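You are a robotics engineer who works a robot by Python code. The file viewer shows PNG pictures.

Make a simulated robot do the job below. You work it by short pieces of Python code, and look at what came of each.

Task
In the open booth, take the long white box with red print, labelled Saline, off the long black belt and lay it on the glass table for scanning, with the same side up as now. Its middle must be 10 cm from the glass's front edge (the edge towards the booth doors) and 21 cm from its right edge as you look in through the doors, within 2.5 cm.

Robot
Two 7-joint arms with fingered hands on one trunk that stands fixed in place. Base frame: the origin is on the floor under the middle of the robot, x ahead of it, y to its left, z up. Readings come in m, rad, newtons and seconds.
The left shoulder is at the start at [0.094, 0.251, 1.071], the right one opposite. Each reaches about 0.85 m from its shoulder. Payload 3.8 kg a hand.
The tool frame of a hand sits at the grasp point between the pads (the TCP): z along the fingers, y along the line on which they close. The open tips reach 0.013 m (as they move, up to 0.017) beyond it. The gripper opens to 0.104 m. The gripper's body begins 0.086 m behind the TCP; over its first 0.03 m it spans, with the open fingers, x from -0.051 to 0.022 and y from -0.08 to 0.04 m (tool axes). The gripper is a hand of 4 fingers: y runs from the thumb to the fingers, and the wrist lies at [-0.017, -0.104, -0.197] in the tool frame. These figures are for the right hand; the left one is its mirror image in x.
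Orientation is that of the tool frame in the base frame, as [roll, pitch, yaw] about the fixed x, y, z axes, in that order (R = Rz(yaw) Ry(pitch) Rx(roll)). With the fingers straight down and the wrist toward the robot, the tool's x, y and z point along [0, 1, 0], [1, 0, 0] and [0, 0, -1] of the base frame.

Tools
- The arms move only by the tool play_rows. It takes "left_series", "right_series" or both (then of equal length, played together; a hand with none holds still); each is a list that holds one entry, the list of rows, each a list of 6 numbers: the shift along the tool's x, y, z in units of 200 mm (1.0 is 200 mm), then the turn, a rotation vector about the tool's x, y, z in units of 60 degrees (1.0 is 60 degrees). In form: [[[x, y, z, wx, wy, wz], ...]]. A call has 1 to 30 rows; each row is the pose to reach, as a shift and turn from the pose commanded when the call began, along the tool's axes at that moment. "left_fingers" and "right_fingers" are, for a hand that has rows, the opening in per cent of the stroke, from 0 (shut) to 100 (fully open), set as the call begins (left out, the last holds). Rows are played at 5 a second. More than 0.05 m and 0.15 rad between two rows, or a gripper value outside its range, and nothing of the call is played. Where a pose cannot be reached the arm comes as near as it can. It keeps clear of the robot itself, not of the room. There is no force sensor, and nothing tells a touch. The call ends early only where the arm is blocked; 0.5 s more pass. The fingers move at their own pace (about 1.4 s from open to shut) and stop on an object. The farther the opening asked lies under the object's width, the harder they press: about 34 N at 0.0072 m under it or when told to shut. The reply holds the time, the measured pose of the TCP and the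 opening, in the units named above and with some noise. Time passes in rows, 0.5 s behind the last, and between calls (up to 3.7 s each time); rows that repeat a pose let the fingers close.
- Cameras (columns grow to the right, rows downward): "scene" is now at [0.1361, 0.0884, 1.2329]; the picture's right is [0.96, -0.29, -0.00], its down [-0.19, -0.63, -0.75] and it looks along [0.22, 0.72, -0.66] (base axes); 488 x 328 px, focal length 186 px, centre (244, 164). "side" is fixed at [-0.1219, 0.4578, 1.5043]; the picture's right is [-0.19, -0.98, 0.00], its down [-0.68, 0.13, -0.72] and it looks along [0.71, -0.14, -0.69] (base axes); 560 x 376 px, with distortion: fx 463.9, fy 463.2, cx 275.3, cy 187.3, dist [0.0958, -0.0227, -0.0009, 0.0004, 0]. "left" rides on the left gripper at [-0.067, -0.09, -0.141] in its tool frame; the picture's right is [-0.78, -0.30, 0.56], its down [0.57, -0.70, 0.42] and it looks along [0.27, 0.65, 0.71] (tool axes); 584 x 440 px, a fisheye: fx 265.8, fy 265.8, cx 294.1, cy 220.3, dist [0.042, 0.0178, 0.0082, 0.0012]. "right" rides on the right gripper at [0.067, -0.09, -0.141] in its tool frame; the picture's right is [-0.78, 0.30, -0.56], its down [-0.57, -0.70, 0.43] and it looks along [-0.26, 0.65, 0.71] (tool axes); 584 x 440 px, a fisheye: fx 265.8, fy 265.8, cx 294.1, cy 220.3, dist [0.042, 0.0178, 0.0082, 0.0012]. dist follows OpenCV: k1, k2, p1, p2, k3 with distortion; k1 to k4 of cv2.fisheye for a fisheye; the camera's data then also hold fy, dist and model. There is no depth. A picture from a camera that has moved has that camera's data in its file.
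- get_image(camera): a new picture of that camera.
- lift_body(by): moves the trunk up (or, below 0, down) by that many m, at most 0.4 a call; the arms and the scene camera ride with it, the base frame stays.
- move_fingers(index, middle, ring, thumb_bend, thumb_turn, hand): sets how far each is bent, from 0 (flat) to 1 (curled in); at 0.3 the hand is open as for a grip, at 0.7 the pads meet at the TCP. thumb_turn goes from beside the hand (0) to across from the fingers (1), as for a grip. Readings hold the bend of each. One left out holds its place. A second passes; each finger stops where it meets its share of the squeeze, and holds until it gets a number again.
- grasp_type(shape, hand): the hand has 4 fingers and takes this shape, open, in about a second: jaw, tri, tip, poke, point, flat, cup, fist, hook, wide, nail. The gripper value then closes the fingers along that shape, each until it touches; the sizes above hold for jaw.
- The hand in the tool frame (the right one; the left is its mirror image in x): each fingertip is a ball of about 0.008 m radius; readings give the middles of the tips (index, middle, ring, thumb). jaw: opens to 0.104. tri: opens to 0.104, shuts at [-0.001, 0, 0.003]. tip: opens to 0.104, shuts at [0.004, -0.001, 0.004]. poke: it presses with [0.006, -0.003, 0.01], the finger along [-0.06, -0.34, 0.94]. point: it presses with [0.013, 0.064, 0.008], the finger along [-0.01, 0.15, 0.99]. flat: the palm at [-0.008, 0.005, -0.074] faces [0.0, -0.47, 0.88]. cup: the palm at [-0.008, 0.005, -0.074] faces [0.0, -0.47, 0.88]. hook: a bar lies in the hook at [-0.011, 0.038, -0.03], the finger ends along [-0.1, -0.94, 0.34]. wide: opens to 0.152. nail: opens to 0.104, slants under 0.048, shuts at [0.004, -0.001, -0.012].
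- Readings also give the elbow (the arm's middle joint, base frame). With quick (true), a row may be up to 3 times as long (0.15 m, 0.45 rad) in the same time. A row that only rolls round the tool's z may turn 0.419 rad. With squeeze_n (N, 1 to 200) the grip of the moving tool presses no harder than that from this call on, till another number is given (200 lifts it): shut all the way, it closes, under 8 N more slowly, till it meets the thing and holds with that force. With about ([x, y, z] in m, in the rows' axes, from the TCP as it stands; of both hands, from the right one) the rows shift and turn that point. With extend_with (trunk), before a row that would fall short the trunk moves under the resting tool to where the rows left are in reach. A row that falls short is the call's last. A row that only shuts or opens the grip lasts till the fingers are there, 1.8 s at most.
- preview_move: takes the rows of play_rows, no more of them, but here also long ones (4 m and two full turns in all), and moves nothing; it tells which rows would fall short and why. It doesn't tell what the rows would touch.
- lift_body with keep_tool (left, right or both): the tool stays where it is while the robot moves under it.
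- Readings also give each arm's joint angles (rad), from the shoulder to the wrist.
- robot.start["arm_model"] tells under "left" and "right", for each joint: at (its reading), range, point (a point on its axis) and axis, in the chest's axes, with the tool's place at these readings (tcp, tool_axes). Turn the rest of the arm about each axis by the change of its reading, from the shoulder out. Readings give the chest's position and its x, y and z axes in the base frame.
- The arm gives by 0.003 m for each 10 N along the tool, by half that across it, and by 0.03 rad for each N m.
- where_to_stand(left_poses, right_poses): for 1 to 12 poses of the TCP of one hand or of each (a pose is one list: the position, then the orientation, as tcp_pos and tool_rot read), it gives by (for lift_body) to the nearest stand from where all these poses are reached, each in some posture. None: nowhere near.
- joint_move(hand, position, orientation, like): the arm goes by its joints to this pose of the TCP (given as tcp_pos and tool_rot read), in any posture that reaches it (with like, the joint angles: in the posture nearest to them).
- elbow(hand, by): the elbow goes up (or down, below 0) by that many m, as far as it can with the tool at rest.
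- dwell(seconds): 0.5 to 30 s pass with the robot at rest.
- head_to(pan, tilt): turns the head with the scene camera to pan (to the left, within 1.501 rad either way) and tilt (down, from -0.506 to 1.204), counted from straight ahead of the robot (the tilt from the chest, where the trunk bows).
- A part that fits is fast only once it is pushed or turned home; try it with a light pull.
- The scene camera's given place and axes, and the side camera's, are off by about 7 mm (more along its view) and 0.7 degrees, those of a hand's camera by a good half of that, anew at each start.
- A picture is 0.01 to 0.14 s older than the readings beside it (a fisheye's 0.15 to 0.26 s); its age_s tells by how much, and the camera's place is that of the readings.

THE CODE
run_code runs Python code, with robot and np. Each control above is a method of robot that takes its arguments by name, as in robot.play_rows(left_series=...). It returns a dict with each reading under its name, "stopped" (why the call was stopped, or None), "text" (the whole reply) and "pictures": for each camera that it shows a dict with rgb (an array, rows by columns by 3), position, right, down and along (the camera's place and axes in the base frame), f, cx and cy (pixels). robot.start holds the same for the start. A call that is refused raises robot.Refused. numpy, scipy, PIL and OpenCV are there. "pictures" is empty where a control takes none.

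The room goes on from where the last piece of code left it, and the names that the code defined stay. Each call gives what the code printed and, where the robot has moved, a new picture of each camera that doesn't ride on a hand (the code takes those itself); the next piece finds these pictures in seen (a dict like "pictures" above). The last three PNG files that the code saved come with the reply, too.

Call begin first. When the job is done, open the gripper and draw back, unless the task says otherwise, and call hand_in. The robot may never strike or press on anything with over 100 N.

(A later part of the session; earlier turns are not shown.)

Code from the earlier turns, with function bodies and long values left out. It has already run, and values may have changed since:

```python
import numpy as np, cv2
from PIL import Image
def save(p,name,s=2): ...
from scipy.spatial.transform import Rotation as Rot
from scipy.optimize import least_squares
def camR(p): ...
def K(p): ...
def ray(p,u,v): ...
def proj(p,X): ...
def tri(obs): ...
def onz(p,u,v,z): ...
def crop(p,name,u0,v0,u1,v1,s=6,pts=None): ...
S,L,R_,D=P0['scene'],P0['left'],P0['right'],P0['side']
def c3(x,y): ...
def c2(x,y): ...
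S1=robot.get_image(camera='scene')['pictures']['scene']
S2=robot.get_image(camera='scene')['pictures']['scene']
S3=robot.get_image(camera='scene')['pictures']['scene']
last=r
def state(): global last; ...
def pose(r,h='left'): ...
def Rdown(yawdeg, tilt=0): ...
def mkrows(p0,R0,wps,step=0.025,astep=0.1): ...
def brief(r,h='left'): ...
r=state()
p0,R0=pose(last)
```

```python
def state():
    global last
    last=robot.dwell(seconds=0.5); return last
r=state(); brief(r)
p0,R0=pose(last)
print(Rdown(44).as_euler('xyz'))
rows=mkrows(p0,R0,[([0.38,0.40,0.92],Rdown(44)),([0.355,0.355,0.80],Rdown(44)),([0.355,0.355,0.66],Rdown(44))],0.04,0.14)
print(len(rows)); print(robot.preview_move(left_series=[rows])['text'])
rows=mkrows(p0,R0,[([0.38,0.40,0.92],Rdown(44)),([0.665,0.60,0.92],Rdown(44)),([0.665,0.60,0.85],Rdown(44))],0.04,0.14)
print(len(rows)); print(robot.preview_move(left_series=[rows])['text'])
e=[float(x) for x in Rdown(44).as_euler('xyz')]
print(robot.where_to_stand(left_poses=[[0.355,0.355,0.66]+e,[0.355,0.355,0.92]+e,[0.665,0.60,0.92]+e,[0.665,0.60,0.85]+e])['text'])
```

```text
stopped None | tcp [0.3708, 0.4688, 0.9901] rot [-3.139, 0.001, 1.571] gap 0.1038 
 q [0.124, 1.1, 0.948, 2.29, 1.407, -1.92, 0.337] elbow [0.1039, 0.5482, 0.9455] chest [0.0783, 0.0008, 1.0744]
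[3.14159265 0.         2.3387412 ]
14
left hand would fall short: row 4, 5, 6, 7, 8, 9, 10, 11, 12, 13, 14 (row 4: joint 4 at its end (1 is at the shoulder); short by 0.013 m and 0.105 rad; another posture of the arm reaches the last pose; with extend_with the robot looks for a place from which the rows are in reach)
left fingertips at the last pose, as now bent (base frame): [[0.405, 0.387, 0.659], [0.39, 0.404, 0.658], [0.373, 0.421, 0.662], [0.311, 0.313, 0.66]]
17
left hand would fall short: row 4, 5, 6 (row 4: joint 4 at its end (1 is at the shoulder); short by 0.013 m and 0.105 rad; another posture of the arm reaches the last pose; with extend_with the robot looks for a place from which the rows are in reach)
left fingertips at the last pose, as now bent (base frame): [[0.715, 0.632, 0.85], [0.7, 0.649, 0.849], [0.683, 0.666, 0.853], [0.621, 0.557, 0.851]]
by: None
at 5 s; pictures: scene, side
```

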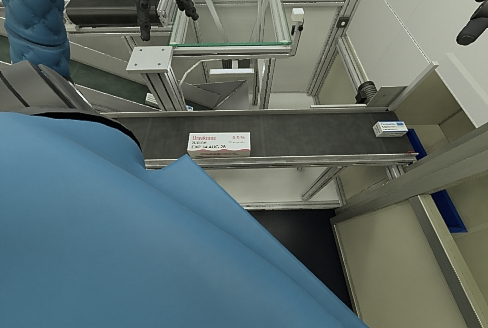

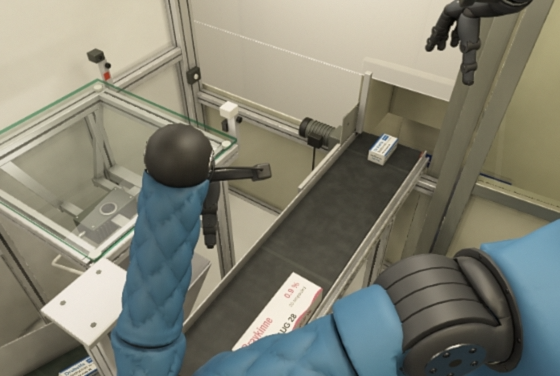

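```python
AM=robot.start['arm_model']['left']
at=np.array(AM['at']);rng=np.array(AM['range']);pts=np.array(AM['point']);axs=np.array(AM['axis']);axs/=np.linalg.norm(axs,axis=1)[:,None]
def chest(r): return np.array(r['chest position']),np.array(r['chest axes']).T
def fk(q,ch):
    Rm=np.eye(3);t=np.zeros(3);J=[]
    for i in range(7):
        J.append(Rm@pts[i]+t)
        Ri=Rot.from_rotvec(axs[i]*(q[i]-at[i])).as_matrix()
        t=t+Rm@(pts[i]-Ri@pts[i]);Rm=Rm@Ri
    p=Rm@np.array(AM['tcp'])+t;Rt=Rm@np.array(AM['tool_axes']).T
    c,C=ch
    return C@p+c,Rot.from_matrix(C@Rt),np.array(J)@C.T+c
ch=chest(last)
p,Rr,J=fk(np.array(last['left_joint angles']),ch);print(p,Rr.as_euler('xyz'));print(J.round(3))
for q4 in [0.035,0.3,0.6,1,2,2.29,2.4,2.513]:
    q=at.copy();q[3]=q4;J=fk(q,ch)[2];print(q4,np.linalg.norm(J[5]-J[1]))
def ik(p,Rr,q0,ch,w=0.002):
    def f(q):
        a,b,_=fk(q,ch);return np.r_[a-p,0.3*(Rr.inv()*b).as_rotvec(),w*(q-q0)]
    s=least_squares(f,np.clip(q0,rng[:,0]+1e-3,rng[:,1]-1e-3),bounds=(rng[:,0],rng[:,1]))
    return s.x,np.linalg.norm(s.fun[:6])
np.set_printoptions(precision=3,suppress=True,linewidth=150)
rs=np.random.RandomState(0)
for name,p in [('grasp',[0.355,0.355,0.66]),('above',[0.355,0.355,0.72]),('place',[0.665,0.60,0.85])]:
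    print(name)
    for k in range(8):
        q0=at if k==0 else rs.uniform(rng[:,0],rng[:,1])
        q,e=ik(np.array(p),Rdown(44),q0,ch,1e-4)
        print(q,round(e,4),fk(q,ch)[2][3])
```

```text
[0.36759647 0.4661744  0.99322169] [3.13867836e+00 1.51148061e-04 1.57213171e+00]
[[0.094 0.181 1.072]
 [0.094 0.25  1.072]
 [0.091 0.336 1.028]
 [0.102 0.548 0.946]
 [0.161 0.546 1.026]
 [0.263 0.483 1.19 ]
 [0.296 0.483 1.146]]
0.035 0.6208307369566446
0.3 0.621789118307576
0.6 0.6097463759334247
1 0.5725163763111549
2 0.3853255096688668
2.29 0.31080016061533355
2.4 0.2807744464777488
2.513 0.24908055508623225
grasp
[-0.266  0.431 -0.028  2.402 -0.185 -1.55   1.034] 0.0 [-0.011  0.384  0.796]
[-0.158 -0.285  0.333  2.402 -0.328 -1.344  0.281] 0.0 [0.011 0.169 0.769]
[ 1.177  1.264 -1.899  2.402  0.193 -1.544  2.242] 0.0 [0.192 0.549 0.994]
[ 0.119 -0.401  0.607  2.376  2.862  1.485  3.002] 0.0506 [0.094 0.14  0.767]
[1.084 0.479 2.141 0.035 1.573 0.891 3.002] 0.3281 [0.297 0.421 0.885]
[-1.146  2.566 -0.02   2.422  0.144 -1.318 -3.002] 0.0353 [0.364 0.426 1.103]
[-0.201 -0.145  0.253  2.402 -0.312 -1.393  0.432] 0.0 [-0.004  0.211  0.766]
[-0.11  -0.401  0.41   2.402 -0.336 -1.301  0.151] 0.0 [0.029 0.135 0.776]
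above
[ 0.027 -0.401  0.416  2.513 -0.398 -1.518  0.059] 0.0111 [0.069 0.135 0.77 ]
[-0.946  2.566 -0.13   2.513  0.123 -1.242 -3.002] 0.0469 [0.35  0.429 1.156]
[ 0.027 -0.401  0.416  2.513 -0.398 -1.518  0.059] 0.0111 [0.069 0.135 0.77 ]
[ 0.397  1.286 -0.86   2.513 -2.862  1.677 -1.229] 0.0112 [0.135 0.553 0.965]
[ 2.057 -0.401  2.536  2.513  2.862  0.96   1.269] 0.036 [0.392 0.139 1.134]
[ 0.027 -0.401  0.416  2.513 -0.398 -1.518  0.059] 0.0111 [0.069 0.135 0.77 ]
[ 1.352  0.099  2.566  0.035  0.111  1.319 -2.275] 0.3335 [0.376 0.298 0.919]
[ 0.397  1.286 -0.86   2.513 -2.862  1.677 -1.229] 0.0112 [0.135 0.553 0.965]
place
[ 1.118  0.679 -0.093  1.062  0.233 -1.436  0.448] 0.0 [0.313 0.45  0.942]
[ 1.183  0.377  0.422  1.051  2.862  1.428 -3.002] 0.0054 [0.355 0.38  0.931]
[1.346 0.165 0.877 1.062 2.454 1.297 2.995] 0.0 [0.388 0.325 0.96 ]
[1.768 0.032 1.659 1.062 1.779 0.888 2.719] 0.0 [0.415 0.29  1.068]
[ 1.273  0.934 -0.711  1.062  0.67  -1.305  0.722] 0.0 [0.287 0.497 0.993]
[ 1.218  0.308  0.564  1.061 -0.392 -1.403  0.034] 0.0 [0.365 0.363 0.934]
[ 1.119  0.687 -0.109  1.062  0.246 -1.434  0.457] 0.0 [0.312 0.452 0.943]
[ 2.214  0.892 -2.566  1.062 -1.569  0.752 -2.114] 0.0 [0.299 0.491 1.142]
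at 5 s; pictures: none, as the robot has not moved
```

```python
A=np.radians(44);IN=np.array([np.cos(A),np.sin(A),0]);LF=np.array([-np.sin(A),np.cos(A),0])
def B(i,l,z): return IN*i+LF*l+np.array([0,0,z])
def toB(p): p=np.asarray(p);return np.array([p@IN,p@LF,p[2]])
def move(wps,step=0.025,astep=0.1,check=True,hold=1,**kw):
    global last
    p0,R0=pose(last)
    rows=mkrows(p0,R0,wps,step,astep); rows+= [rows[-1]]*hold
    assert len(rows)<=30,len(rows)
    if check:
        t=robot.preview_move(left_series=[rows])['text']
        if 'fall short' in t: print('NOT MOVED',t); return None
    last=robot.play_rows(left_series=[rows],**kw); brief(last); print(' B',toB(last['left_tcp_pos'])); return last
def shot(cam,name=None,s=2):
    p=robot.get_image(camera=cam)['pictures'][cam]
    if name: save(p,name,s)
    return p
move([(B(0.66,0.02,0.97),Rdown(44))])
robot.head_to(pan=0.75,tilt=0.8); state()
L1=shot('left','l1.png'); st1=last
```

```text
stopped None | tcp [0.4596, 0.4716, 0.9724] rot [3.139, 0.0, 2.341] gap 0.1038 
 q [-0.12, 1.634, 0.639, 2.206, 1.161, -1.679, 1.351] elbow [0.1265, 0.5712, 1.0993] chest [0.0784, 0.0007, 1.0748]
 B [0.658 0.02  0.972]
at 10 s; pictures: scene, side, l1.png
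```

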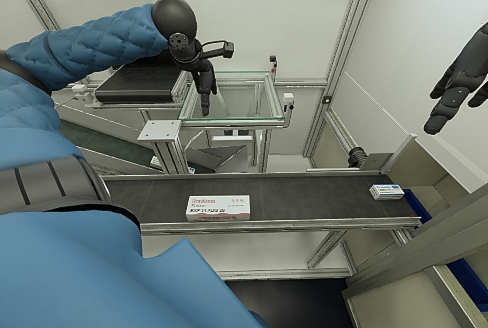

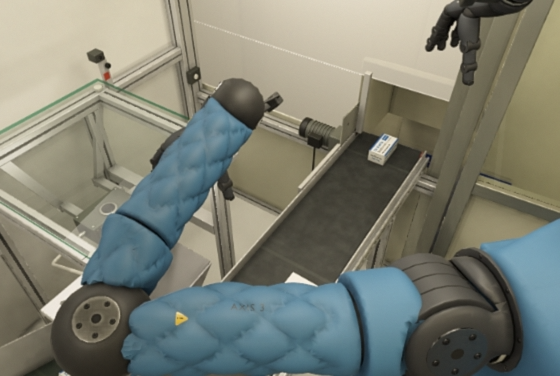

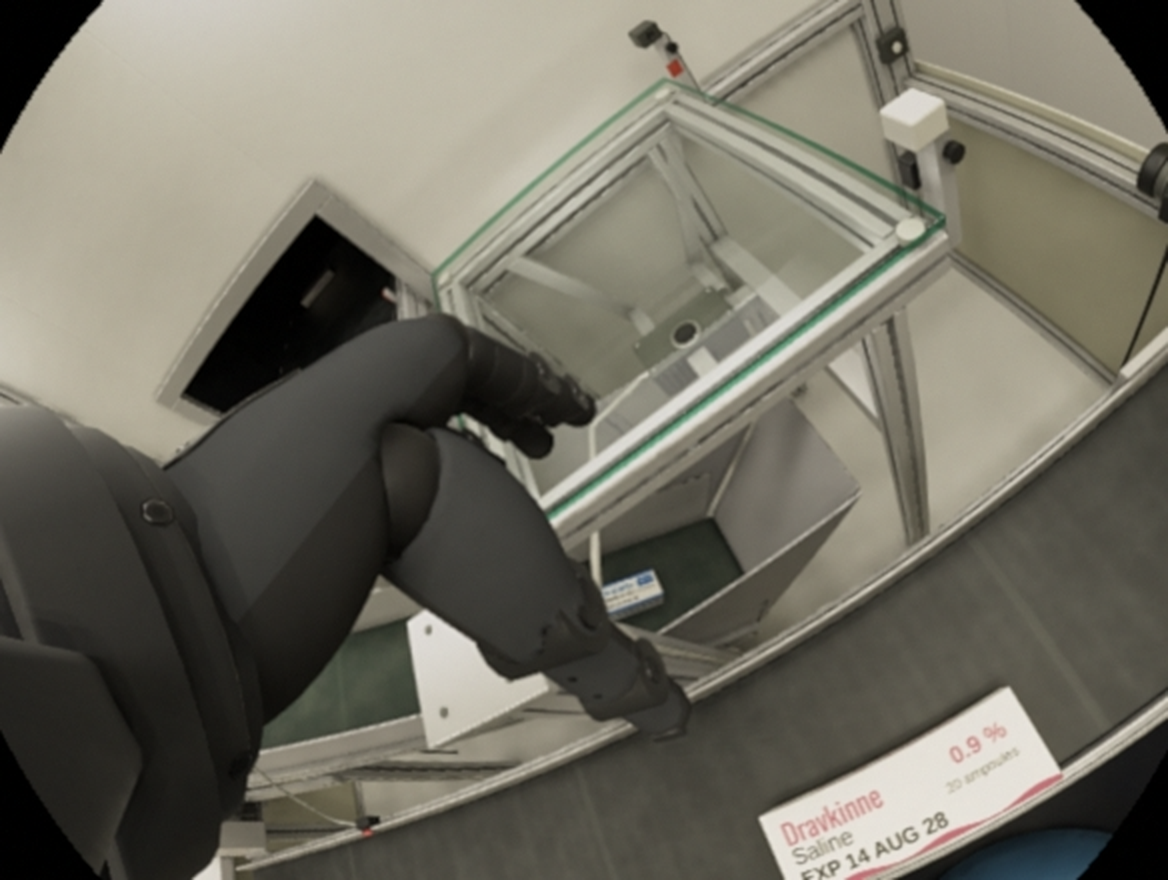

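```python
S4=shot('scene'); D1=shot('side')
move([(B(0.88,-0.03,0.97),Rdown(44))]); state()
L2=shot('left','l2.png'); st2=last; D2=shot('side'); S5=shot('scene')
move([(B(0.80,0.17,1.0),Rdown(60))]); state()
L3=shot('left','l3.png'); st3=last; D3=shot('side'); S6=shot('scene')
```

```text
stopped None | tcp [0.6518, 0.5895, 0.9693] rot [3.141, 0.0, 2.341] gap 0.1038 
 q [-0.677, 2.192, 0.684, 1.154, 1.525, -1.045, 0.939] elbow [0.2632, 0.4997, 1.1835] chest [0.0784, 0.0021, 1.0739]
 B [ 0.878 -0.029  0.969]
stopped None | tcp [0.4606, 0.6789, 0.9994] rot [-3.141, 0.01, 2.613] gap 0.1038 
 q [0.063, 1.532, 0.581, 1.62, 0.995, -1.648, 0.929] elbow [0.1186, 0.5719, 1.0721] chest [0.0792, 0.0005, 1.0754]
 B [0.803 0.168 0.999]
at 15 s; pictures: scene, side, l2.png, l3.png
```

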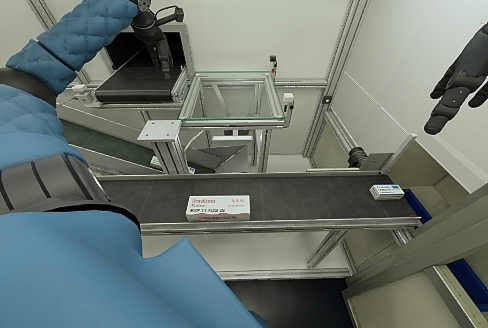

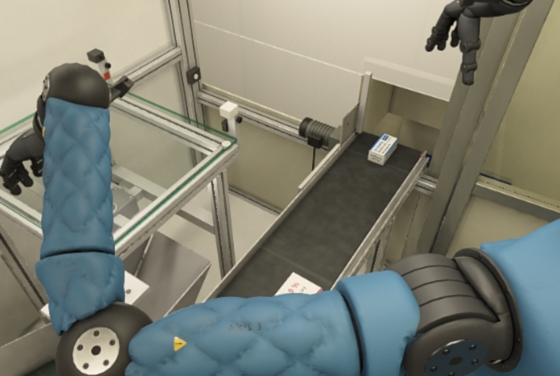

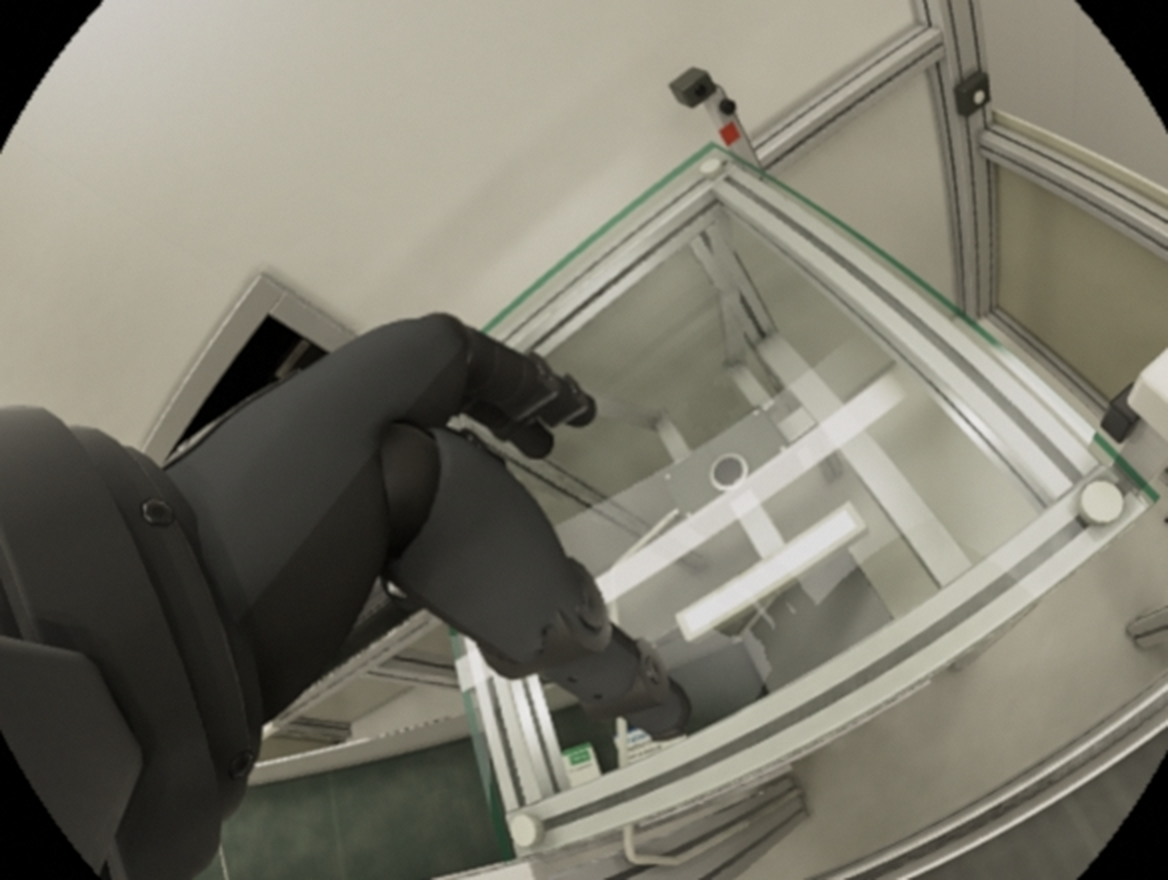

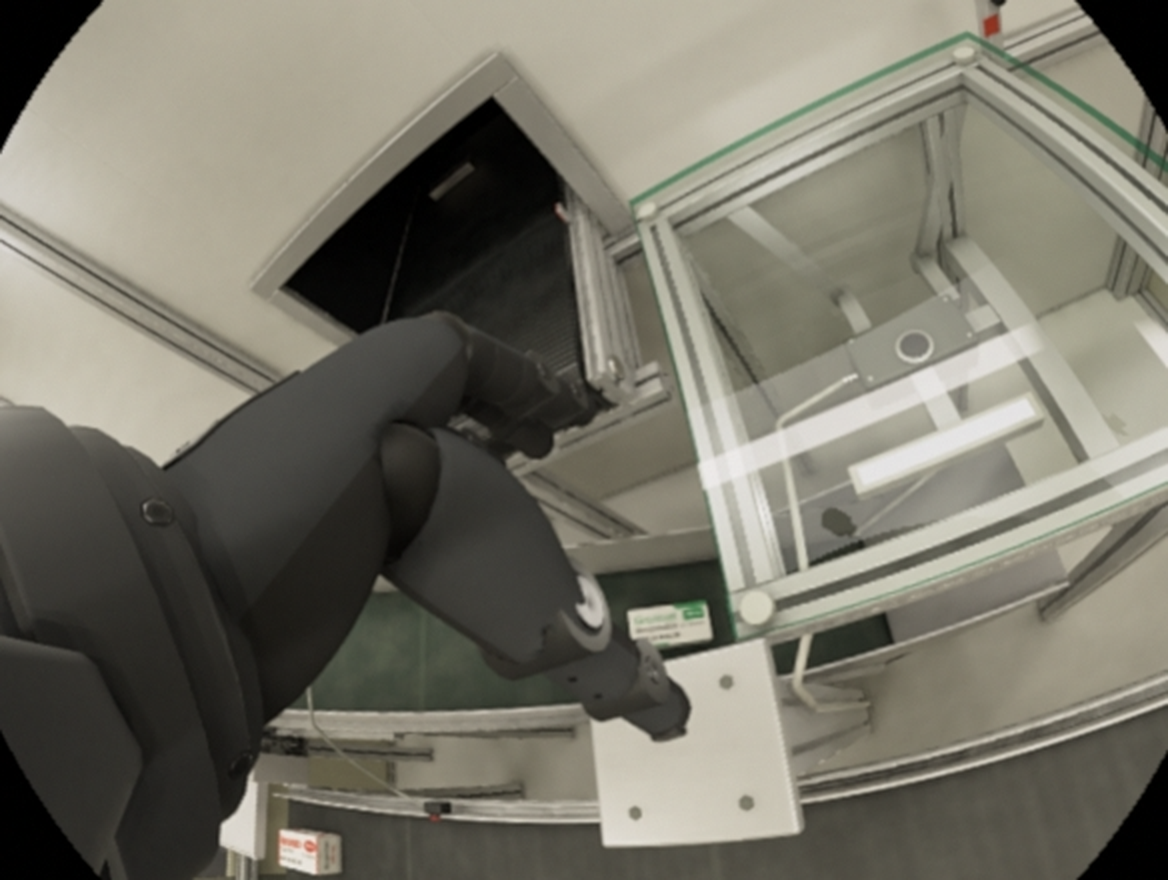

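```python
PIC=dict(L=L,L1=L1,L2=L2,L3=L3,S=S,S6=S6,D=D,D3=D3,R=R_,S3=S3)
def montage(items,name,h=14,s=10,cols=4):
    tiles=[]
    for lab,k,u,v in items:
        im=np.asarray(PIC[k]['rgb']).astype(np.uint8)
        M=np.array([[s,0,(h-u)*s],[0,s,(h-v)*s]],float)
        t=cv2.warpAffine(im,M,(2*h*s,2*h*s),flags=cv2.INTER_CUBIC)
        cv2.drawMarker(t,(h*s,h*s),(255,0,0),cv2.MARKER_CROSS,14,1)
        cv2.putText(t,f'{lab} {k} {u:.1f},{v:.1f}',(3,14),0,0.5,(255,0,255),1)
        cv2.rectangle(t,(0,0),(2*h*s-1,2*h*s-1),(0,0,0),1)
        tiles.append(t)
    while len(tiles)%cols: tiles.append(np.zeros_like(tiles[0]))
    Image.fromarray(np.vstack([np.hstack(tiles[i:i+cols]) for i in range(0,len(tiles),cols)])).save(name)
G=[('FR','L',*c2(640,234)),('FR','L1',*c2(945,217)),('FR','L2',*c2(1160,497)),('FR','D3',238,141),('FR','S6',284,118),('FR','S',*c3(1183,499)),('FR','R',*c2(196,230)),
('BR','L',*c2(402,285)),('BR','L1',*c2(667,79)),('BR','L2',*c2(714,143)),('BR','L3',*c2(968,33)),('BR','D',98,79),('BR','S6',271,72),('BR','S',*c3(1170,330)),
('FL','L',*c2(474,650)),('FL','L2',*c2(505,862)),('FL','L3',*c2(738,640)),('FL','D',92,261),('FL','S6',179,119),('FL','S',*c3(829,401)),
('BL','L1',*c2(432,275)),('BL','L3',*c2(630,202)),('BL','S6',195,72)]
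montage(G[:12],'m1.png');montage(G[12:],'m2.png')
BX=[('bFL','L',422.4,348.4),('bFL','L1',*c2(759,817)),('bFL','S6',189,196),('bFL','S',*c3(780,617)),
('bFR','L',452,227.5),('bFR','L1',*c2(1008,686)),('bFR','S6',249,195),('bFR','S',*c3(958,698)),('bFR','D',293,272),('bFR','R',31.4,279.2),
('bNR','L',494.5,233),('bNR','L1',*c2(1063,774)),('bNR','S6',250,213),('bNR','S',*c3(942,758)),('bNR','D',322,288),('bNR','R',34.2,319.5),
('bNL','L',468.3,362),('bNL','S6',186,214),('bNL','S',*c3(754,664))]
montage(BX,'m3.png',cols=5)
```

```text
at 15 s; pictures: m1.png, m2.png, m3.png
```

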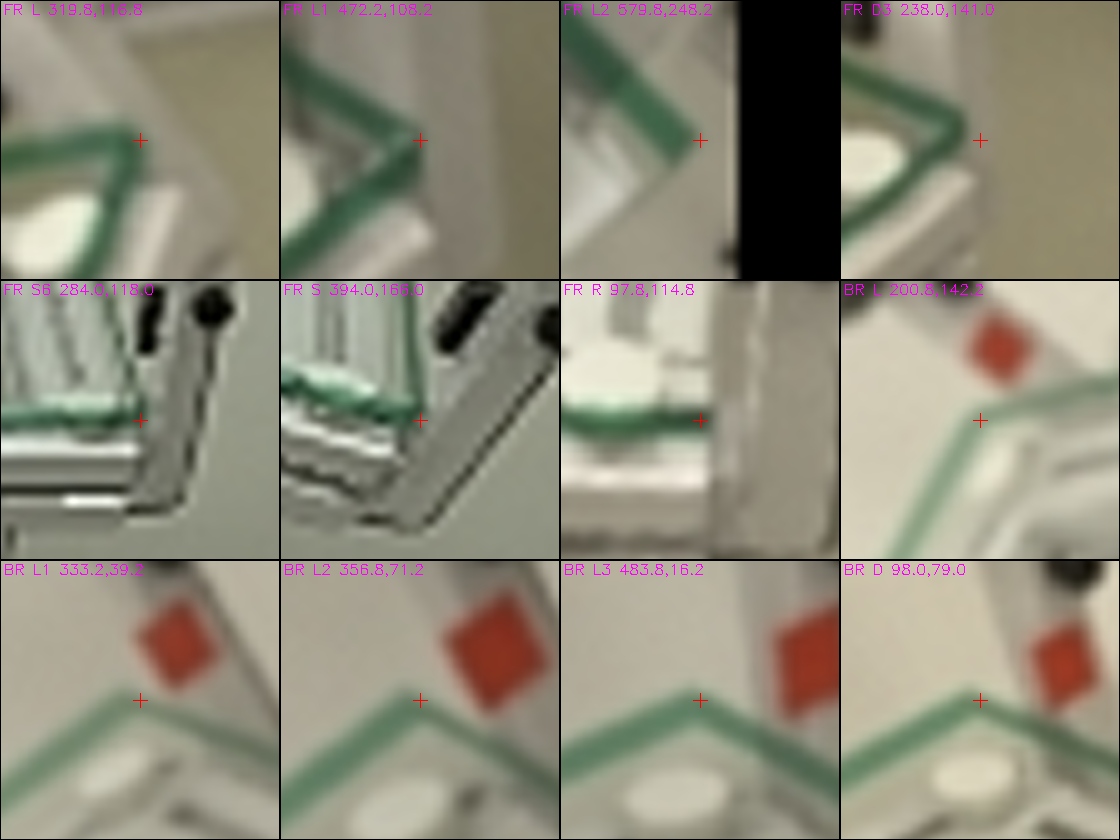

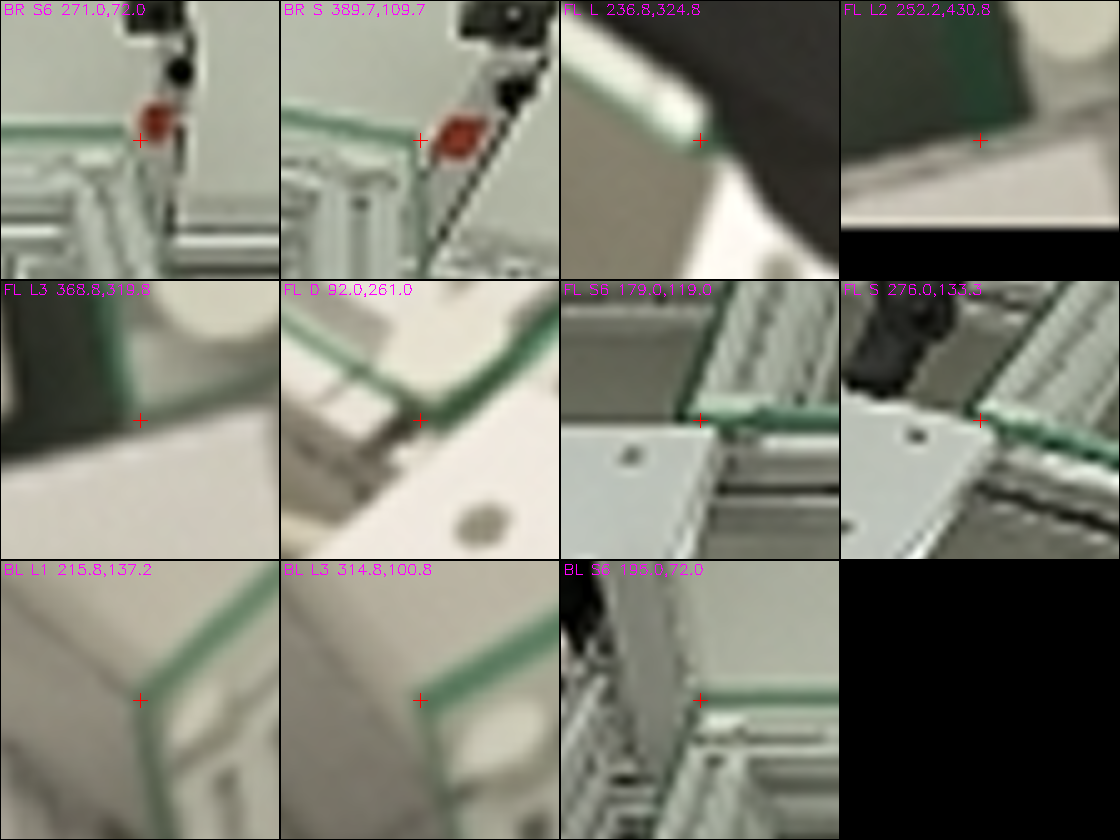

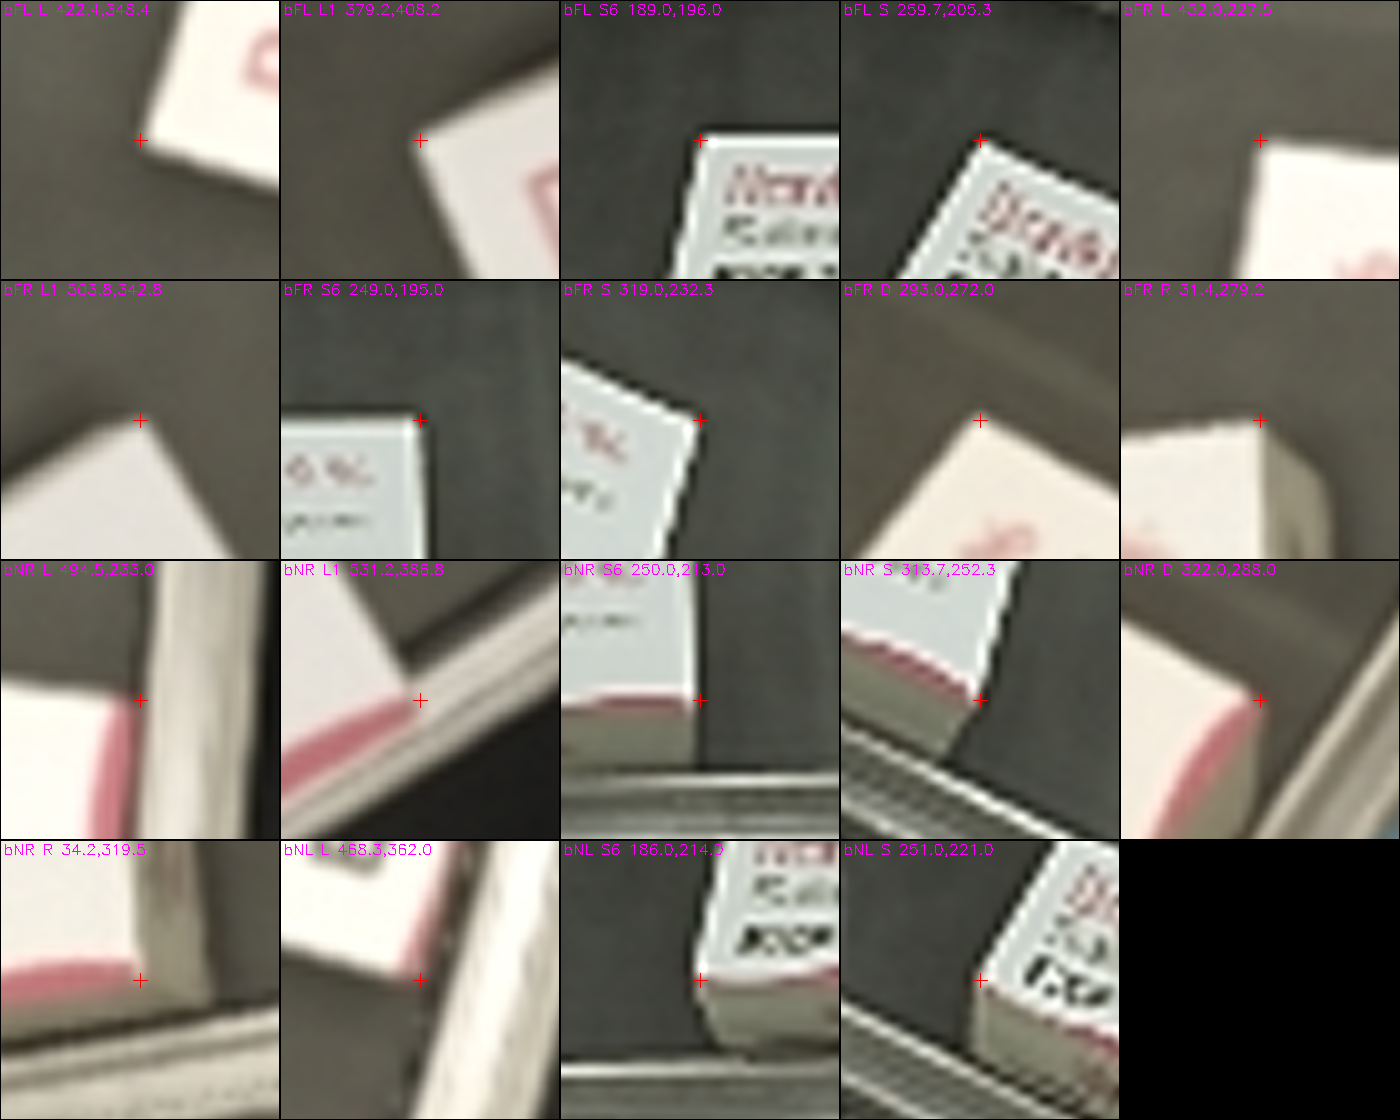

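```python
OBS=[('FR','L',320.0,115.5),('FR','L1',472.4,107.8),('FR','L2',579.5,247.7),('FR','D3',236.7,138.8),('FR','S6',284.5,116.7),('FR','S',394.3,164.8),
('BR','L',200.4,141.2),('BR','L1',331.9,37.9),('BR','L2',355.8,69.7),('BR','L3',483.2,14.9),('BR','D',97.5,77.9),('BR','S6',270.4,70.5),('BR','S',389.5,109.6),
('FL','L2',251.3,430.0),('FL','L3',366.4,320.1),('FL','D',93.0,261.0),('FL','S6',177,118.2),('FL','S',274.8,132.3),
('BL','L1',215.3,136.8),('BL','L3',314,100.6),('BL','S6',194.3,71.3),
('red','L',202.8,135.2),('red','L1',337,33.7),('red','L2',364.4,66.4),('red','D',106.4,75.5),('red','S6',272.7,70.0),('red','S',393.6,109.4),('red','R',*c2(233,10)),
('bFL','L',422.4,349.2),('bFL','L1',378.5,407.8),('bFL','S6',188.8,195.4),('bFL','S',259.7,205.3),
('bFR','L',452,227.5),('bFR','L1',504,342.2),('bFR','S6',249,194.7),('bFR','S',319,232.4),('bFR','D',293,271.5),('bFR','R',31.6,279.1),
('bNR','L',494.2,232.5),('bNR','L1',531.4,387.3),('bNR','S6',249.5,213.8),('bNR','S',313.3,253),('bNR','D',322.4,287.8),('bNR','R',34.2,319.5),
('bNL','L',468,362.3),('bNL','S6',185.5,214),('bNL','S',250.5,221),
('h1','L',*c2(490,678)),('h1','L3',*c2(726,682)),('h1','D',*c3(296,816)),('h1','S6',172.1,122.4),('h1','S',269.7,132.8-0.0+0),
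('h2','L',*c2(559,718)),('h2','L3',*c2(746,803)),('h2','S3',*c3(478,192)),('h2','S',*c3(788,434)),
('h3','L',*c2(524,810)),('h3','L3',*c2(635,813)),('h3','L1',*c2(444,713)),('h3','D',*c3(280,974)),('h3','S3',*c3(408,194)),('h3','S',*c3(737,419)),
('h4','L',*c2(459,761)),('h4','L1',*c2(428,630)),('h4','D',*c3(189,908)),('h4','S3',*c3(423,150)),
('lens','L1',*c2(685,333)),('lens','L2',*c2(729,471)),('lens','L3',*c2(914,346)),('lens','D',*c3(325,626)),('lens','R',*c2(70,199)),
('knob','L',*c2(551,196)),('knob','L1',*c2(897,47)),('knob','L2',*c2(979,97)),('knob','D',*c3(589,230)),('knob','R',*c2(420,142)),('knob','S',*c3(1385,486)),('knob','S3',*c3(1029,72))]
OBS=[o if not(o[0]=='h1' and o[1]=='S') else ('h1','S',269.7,134.8) for o in OBS]
def grp(k): return k[0]
def adj(p,d):
    q=dict(p);C=camR(p);q['position']=np.array(p['position'])+C@d[:3];C2=C@Rot.from_rotvec(d[3:]).as_matrix()
    q['right'],q['down'],q['along']=C2.T;return q
def bundle(OBS):
    names=sorted({o[0] for o in OBS});gs=['L','R','S','D'];ks=sorted({o[1] for o in OBS})
    X0=np.array([tri([(PIC[k],u,v) for n,k,u,v in OBS if n==m])[0] for m in names])
    sig={'L':np.r_[[.003]*3,[.005]*3],'R':np.r_[[.003]*3,[.005]*3],'S':np.r_[[.005]*3,[.009]*3],'D':np.r_[[.005]*3,[.009]*3]}
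    ps=np.r_[[.0007]*3,[.0015]*3]
    def un(x):
        X=x[:3*len(names)].reshape(-1,3);d=x[3*len(names):3*len(names)+24].reshape(4,6);e=x[3*len(names)+24:].reshape(-1,6)
        return X,d,e
    def f(x):
        X,d,e=un(x);res=[]
        cams={k:adj(PIC[k],d[gs.index(grp(k))]+e[i]) for i,k in enumerate(ks)}
        for n,k,u,v in OBS: res+=list((proj(cams[k],X[names.index(n)])[0]-[u,v])/0.5)
        for i,g in enumerate(gs): res+=list(d[i]/sig[g])
        res+=list((e/ps).ravel())
        return np.array(res)
    s=least_squares(f,np.r_[X0.ravel(),np.zeros(24+6*len(ks))],loss='soft_l1',f_scale=2,x_scale=0.003)
    X,d,e=un(s.x)
    rr=s.fun[:2*len(OBS)].reshape(-1,2)*0.5
    print('rms',np.sqrt((rr**2).mean()),[(o[:2],r.round(1)) for o,r in zip(OBS,rr) if np.abs(r).max()>1.2])
    return dict(zip(names,X)),dict(zip(gs,d))
np.set_printoptions(precision=4)
X,DM=bundle(OBS)
for n in X: print(n,X[n],toB(X[n]))
print(DM)
```

```text
rms 0.21877255060386153 []
BL [0.7817 1.0165 0.8224] [1.2684 0.1881 0.8224]
BR [1.0823 0.7129 0.8237] [ 1.2738 -0.239   0.8237]
FL [0.4435 0.6778 0.8229] [0.7898 0.1795 0.8229]
FR [0.7442 0.3772 0.8236] [ 0.7973 -0.2456  0.8236]
bFL [0.3093 0.4586 0.6625] [0.5411 0.1151 0.6625]
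bFR [0.4593 0.3035 0.6636] [ 0.5413 -0.1008  0.6636]
bNL [0.2557 0.4054 0.6655] [0.4656 0.114  0.6655]
bNR [0.4054 0.2516 0.6642] [ 0.4664 -0.1006  0.6642]
h1 [0.4187 0.6676 0.8213] [0.765  0.1893 0.8213]
h2 [0.3669 0.6156 0.8211] [0.6915 0.188  0.8211]
h3 [0.3149 0.6674 0.8209] [0.6901 0.2613 0.8209]
h4 [0.3667 0.7188 0.8219] [0.7631 0.2624 0.8219]
knob [1.3947 0.4485 0.6185] [ 1.3148 -0.6462  0.6185]
lens [0.8162 0.7314 0.5843] [ 1.0952 -0.0409  0.5843]
red [1.0669 0.6852 0.8373] [ 1.2435 -0.2483  0.8373]
{'L': array([-0.0008,  0.0023, -0.0028, -0.0034,  0.0002,  0.0005]), 'R': array([ 0.001 ,  0.0007,  0.0027,  0.0023,  0.0003, -0.0039]), 'S': array([ 0.0003,  0.0022, -0.0094, -0.0091, -0.0018, -0.0084]), 'D': array([ 0.0024,  0.003 , -0.0012, -0.0022,  0.0006,  0.0048])}
at 15 s; pictures: none, as the robot has not moved
```

```python
def cal(k): return adj(PIC[k],DM[grp(k)])
for z in [0.635,0.63,0.625,0.62,0.615,0.61]:
    print(z,[proj(cal(k),[*X[n][:2],z])[0].round(1) for n,k in [('bFR','R'),('bNR','R'),('bNR','D'),('bNL','S'),('bNL','S6'),('bNR','S6')]])
print('seen: (38.3,285),(41.3,322),(321.3,300),(250,227),(187,220)')
# rail inner top edge: rays in the (in,z) plane
for k,u,v in [('S6',250,220.4),('R',45,322.8),('L',495.2,233),('D',330,289),('S',310,259.3)]:
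    o,d=ray(cal(k),u,v); print(k,[toB(o+d*(z-o[2])/d[2])[:2].round(4) for z in (0.65,0.64,0.63,0.62)])
crop(PIC['D'],'a.png',260,230,370,320,10)
crop(PIC['S6'],'b.png',170,165,290,240,10)
crop(PIC['D'],'c.png',340,110,450,200,10)
```

```text
0.635 [array([ 35.6, 282.8]), array([ 39., 321.]), array([321.4, 295.8]), array([250.4, 226. ]), array([187.1, 218.4]), array([249.4, 217.7])]
0.63 [array([ 36.3, 283.3]), array([ 39.7, 321.3]), array([321.3, 297.1]), array([250.4, 226.7]), array([187.4, 219.1]), array([249.4, 218.4])]
0.625 [array([ 36.9, 283.9]), array([ 40.3, 321.5]), array([321.1, 298.4]), array([250.4, 227.4]), array([187.7, 219.8]), array([249.3, 219. ])]
0.62 [array([ 37.6, 284.4]), array([ 41. , 321.8]), array([321. , 299.7]), array([250.3, 228.2]), array([188. , 220.5]), array([249.3, 219.7])]
0.615 [array([ 38.2, 285. ]), array([ 41.7, 322. ]), array([320.8, 301. ]), array([250.3, 228.9]), array([188.3, 221.1]), array([249.3, 220.4])]
0.61 [array([ 38.8, 285.5]), array([ 42.3, 322.3]), array([320.7, 302.2]), array([250.3, 229.6]), array([188.6, 221.8]), array([249.2, 221. ])]
seen: (38.3,285),(41.3,322),(321.3,300),(250,227),(187,220)
S6 [array([ 0.4488, -0.1017]), array([ 0.4538, -0.1021]), array([ 0.4588, -0.1025]), array([ 0.4638, -0.103 ])]
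R [array([ 0.4594, -0.1154]), array([ 0.4607, -0.113 ]), array([ 0.462 , -0.1106]), array([ 0.4633, -0.1082])]
L [array([ 0.4636, -0.1072]), array([ 0.4633, -0.1114]), array([ 0.463 , -0.1156]), array([ 0.4626, -0.1198])]
D [array([ 0.4558, -0.1168]), array([ 0.4585, -0.1231]), array([ 0.4612, -0.1293]), array([ 0.4639, -0.1355])]
S [array([ 0.4491, -0.0973]), array([ 0.4542, -0.0984]), array([ 0.4592, -0.0994]), array([ 0.4643, -0.1005])]
at 15 s; pictures: a.png, b.png, c.png
```

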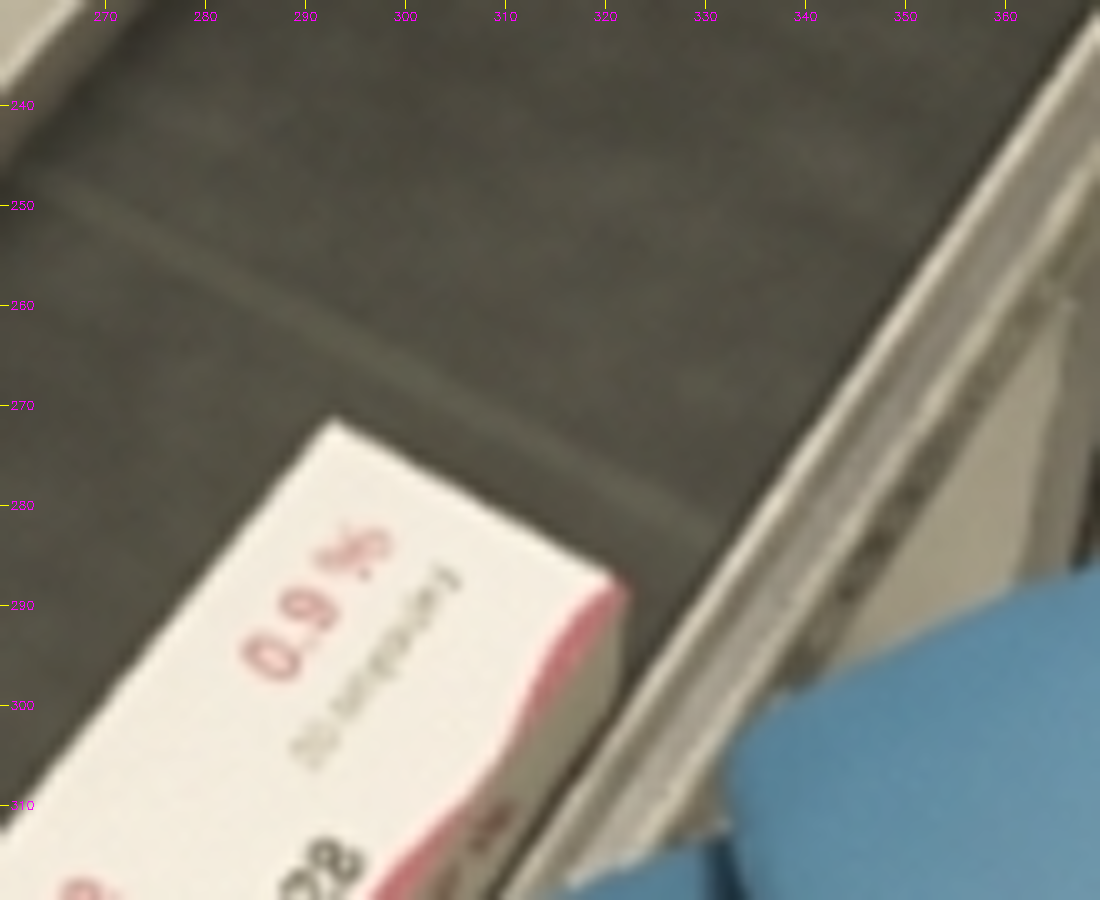

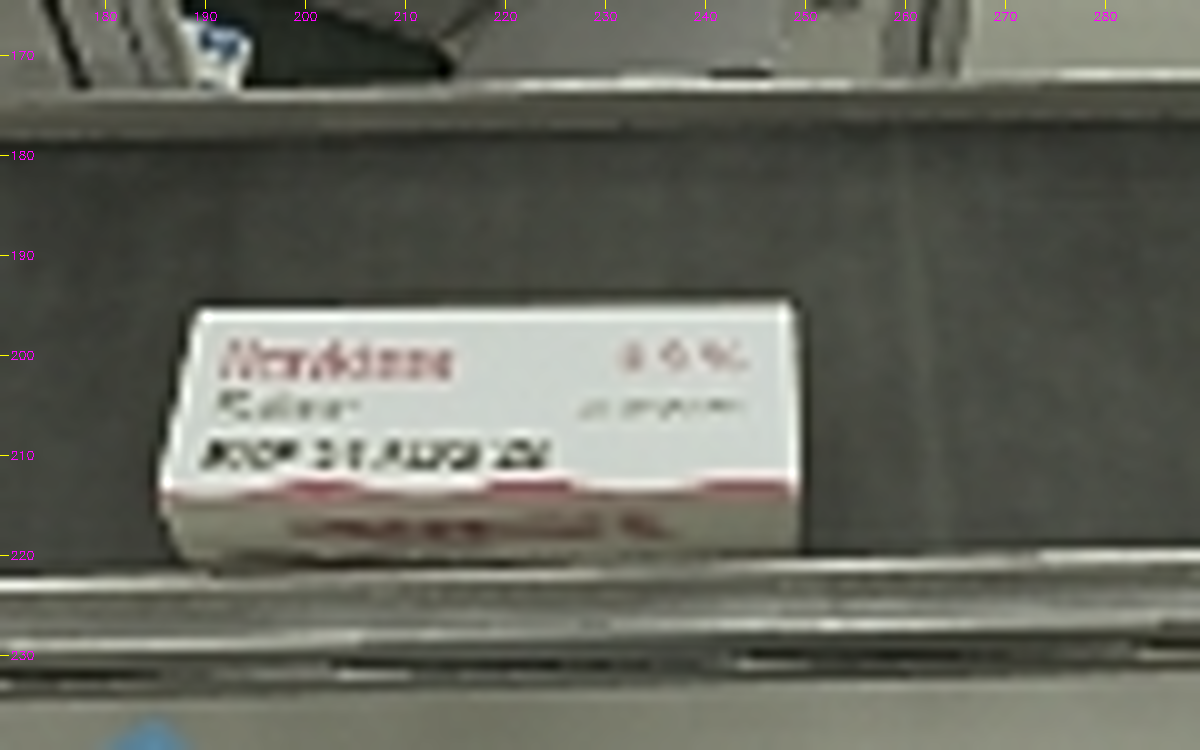

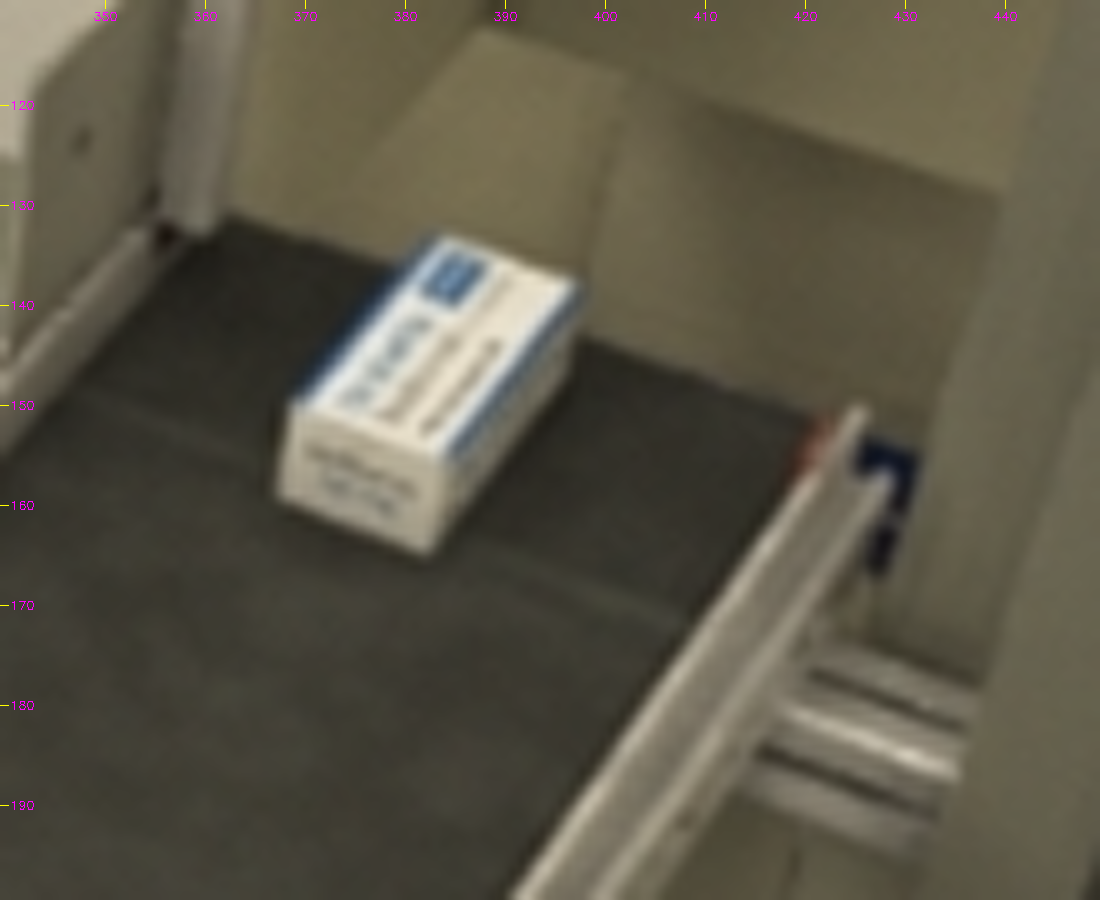

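```python
robot.head_to(pan=0.2,tilt=-0.4); Su=shot('scene','su.png',2)
robot.head_to(pan=-0.5,tilt=0.0); Sr=shot('scene','sr.png',2)
robot.head_to(pan=0.75,tilt=0.8); state()
o,d=ray(S2,*c2(600,255)); t=(1.33-o@IN)/(d@IN); print('ceiling at back',toB(o+t*d))
for nm,u,v in [('sprinkler tip',*c2(532,86)),('spr base',*c2(532,2)),('scanner',*c2(370,260))]:
    o,d=ray(S2,u,v); print(nm,[toB(o+d*(z-o[2])/d[2]).round(2) for z in (1.45,1.5,1.55,1.6)])
```

```text
ceiling at back [ 1.33   -0.5128  1.5289]
sprinkler tip [array([ 0.4 , -0.12,  1.45]), array([ 0.48, -0.14,  1.5 ]), array([ 0.56, -0.15,  1.55]), array([ 0.64, -0.17,  1.6 ])]
spr base [array([ 0.35, -0.11,  1.45]), array([ 0.4 , -0.12,  1.5 ]), array([ 0.46, -0.13,  1.55]), array([ 0.52, -0.14,  1.6 ])]
scanner [array([1.01, 0.12, 1.45]), array([1.3 , 0.19, 1.5 ]), array([1.58, 0.26, 1.55]), array([1.87, 0.33, 1.6 ])]
at 21 s; pictures: scene, side, su.png, sr.png
```

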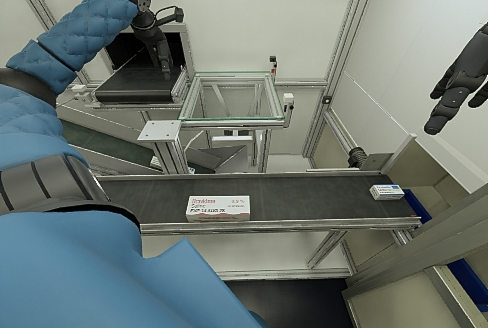

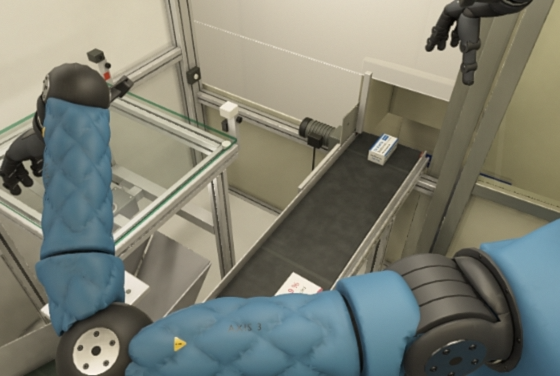

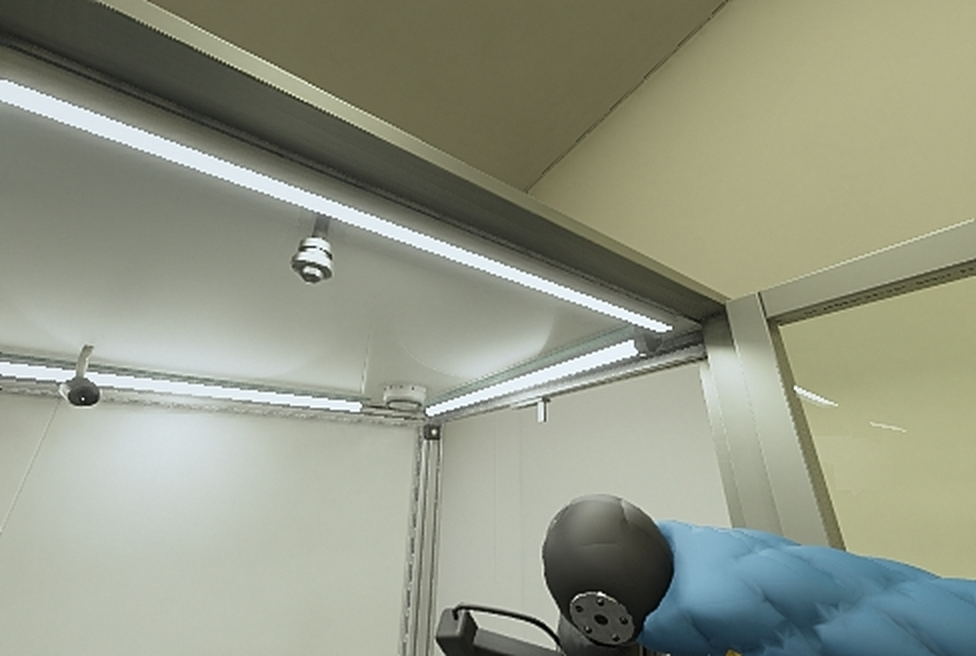

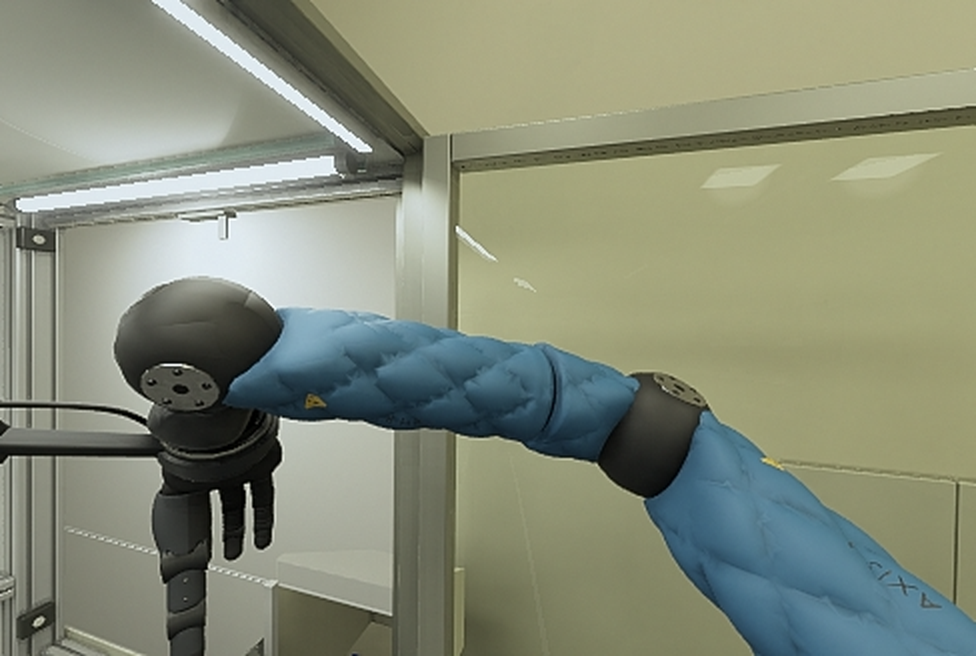

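```python
move([(B(0.68,0.0,0.95),Rdown(44))])
move([(B(0.64,0.0,0.82),Rdown(44))])
last=robot.lift_body(by=0.06,keep_tool='left'); brief(last); print(last['chest axes'],last['right_tcp_pos'],last['right_elbow'])
state(); L4=shot('left','l4.png'); st4=last
```

```text
stopped None | tcp [0.4892, 0.4706, 0.9501] rot [-3.142, -0.004, 2.34] gap 0.1038 
 q [-0.148, 1.761, 0.517, 2.136, 1.166, -1.511, 1.426] elbow [0.1444, 0.5667, 1.1329] chest [0.0786, 0.0001, 1.0722]
 B [ 0.6788 -0.0013  0.9501]
stopped None | tcp [0.461, 0.4462, 0.8183] rot [-3.14, -0.003, 2.34] gap 0.1038 
 q [-0.386, 1.721, 0.332, 2.292, 0.827, -1.351, 1.738] elbow [0.1473, 0.5689, 1.102] chest [0.0788, -0.0001, 1.0722]
 B [0.6416 0.0007 0.8183]
stopped None | tcp [0.461, 0.4467, 0.8188] rot [-3.14, -0.003, 2.34] gap 0.1038 
 q [-0.78, 1.915, 0.393, 2.157, 0.71, -1.148, 1.974] elbow [0.1836, 0.5526, 1.185] chest [0.0573, 0.0025, 1.1351]
[[0.9896, -0.0002, -0.1438], [0.0, 1.0, -0.0014], [0.1438, 0.0014, 0.9896]] [0.5411, 0.0181, 1.1551] [0.3616, -0.2831, 1.2792]
at 27 s; pictures: scene, side, l4.png
```

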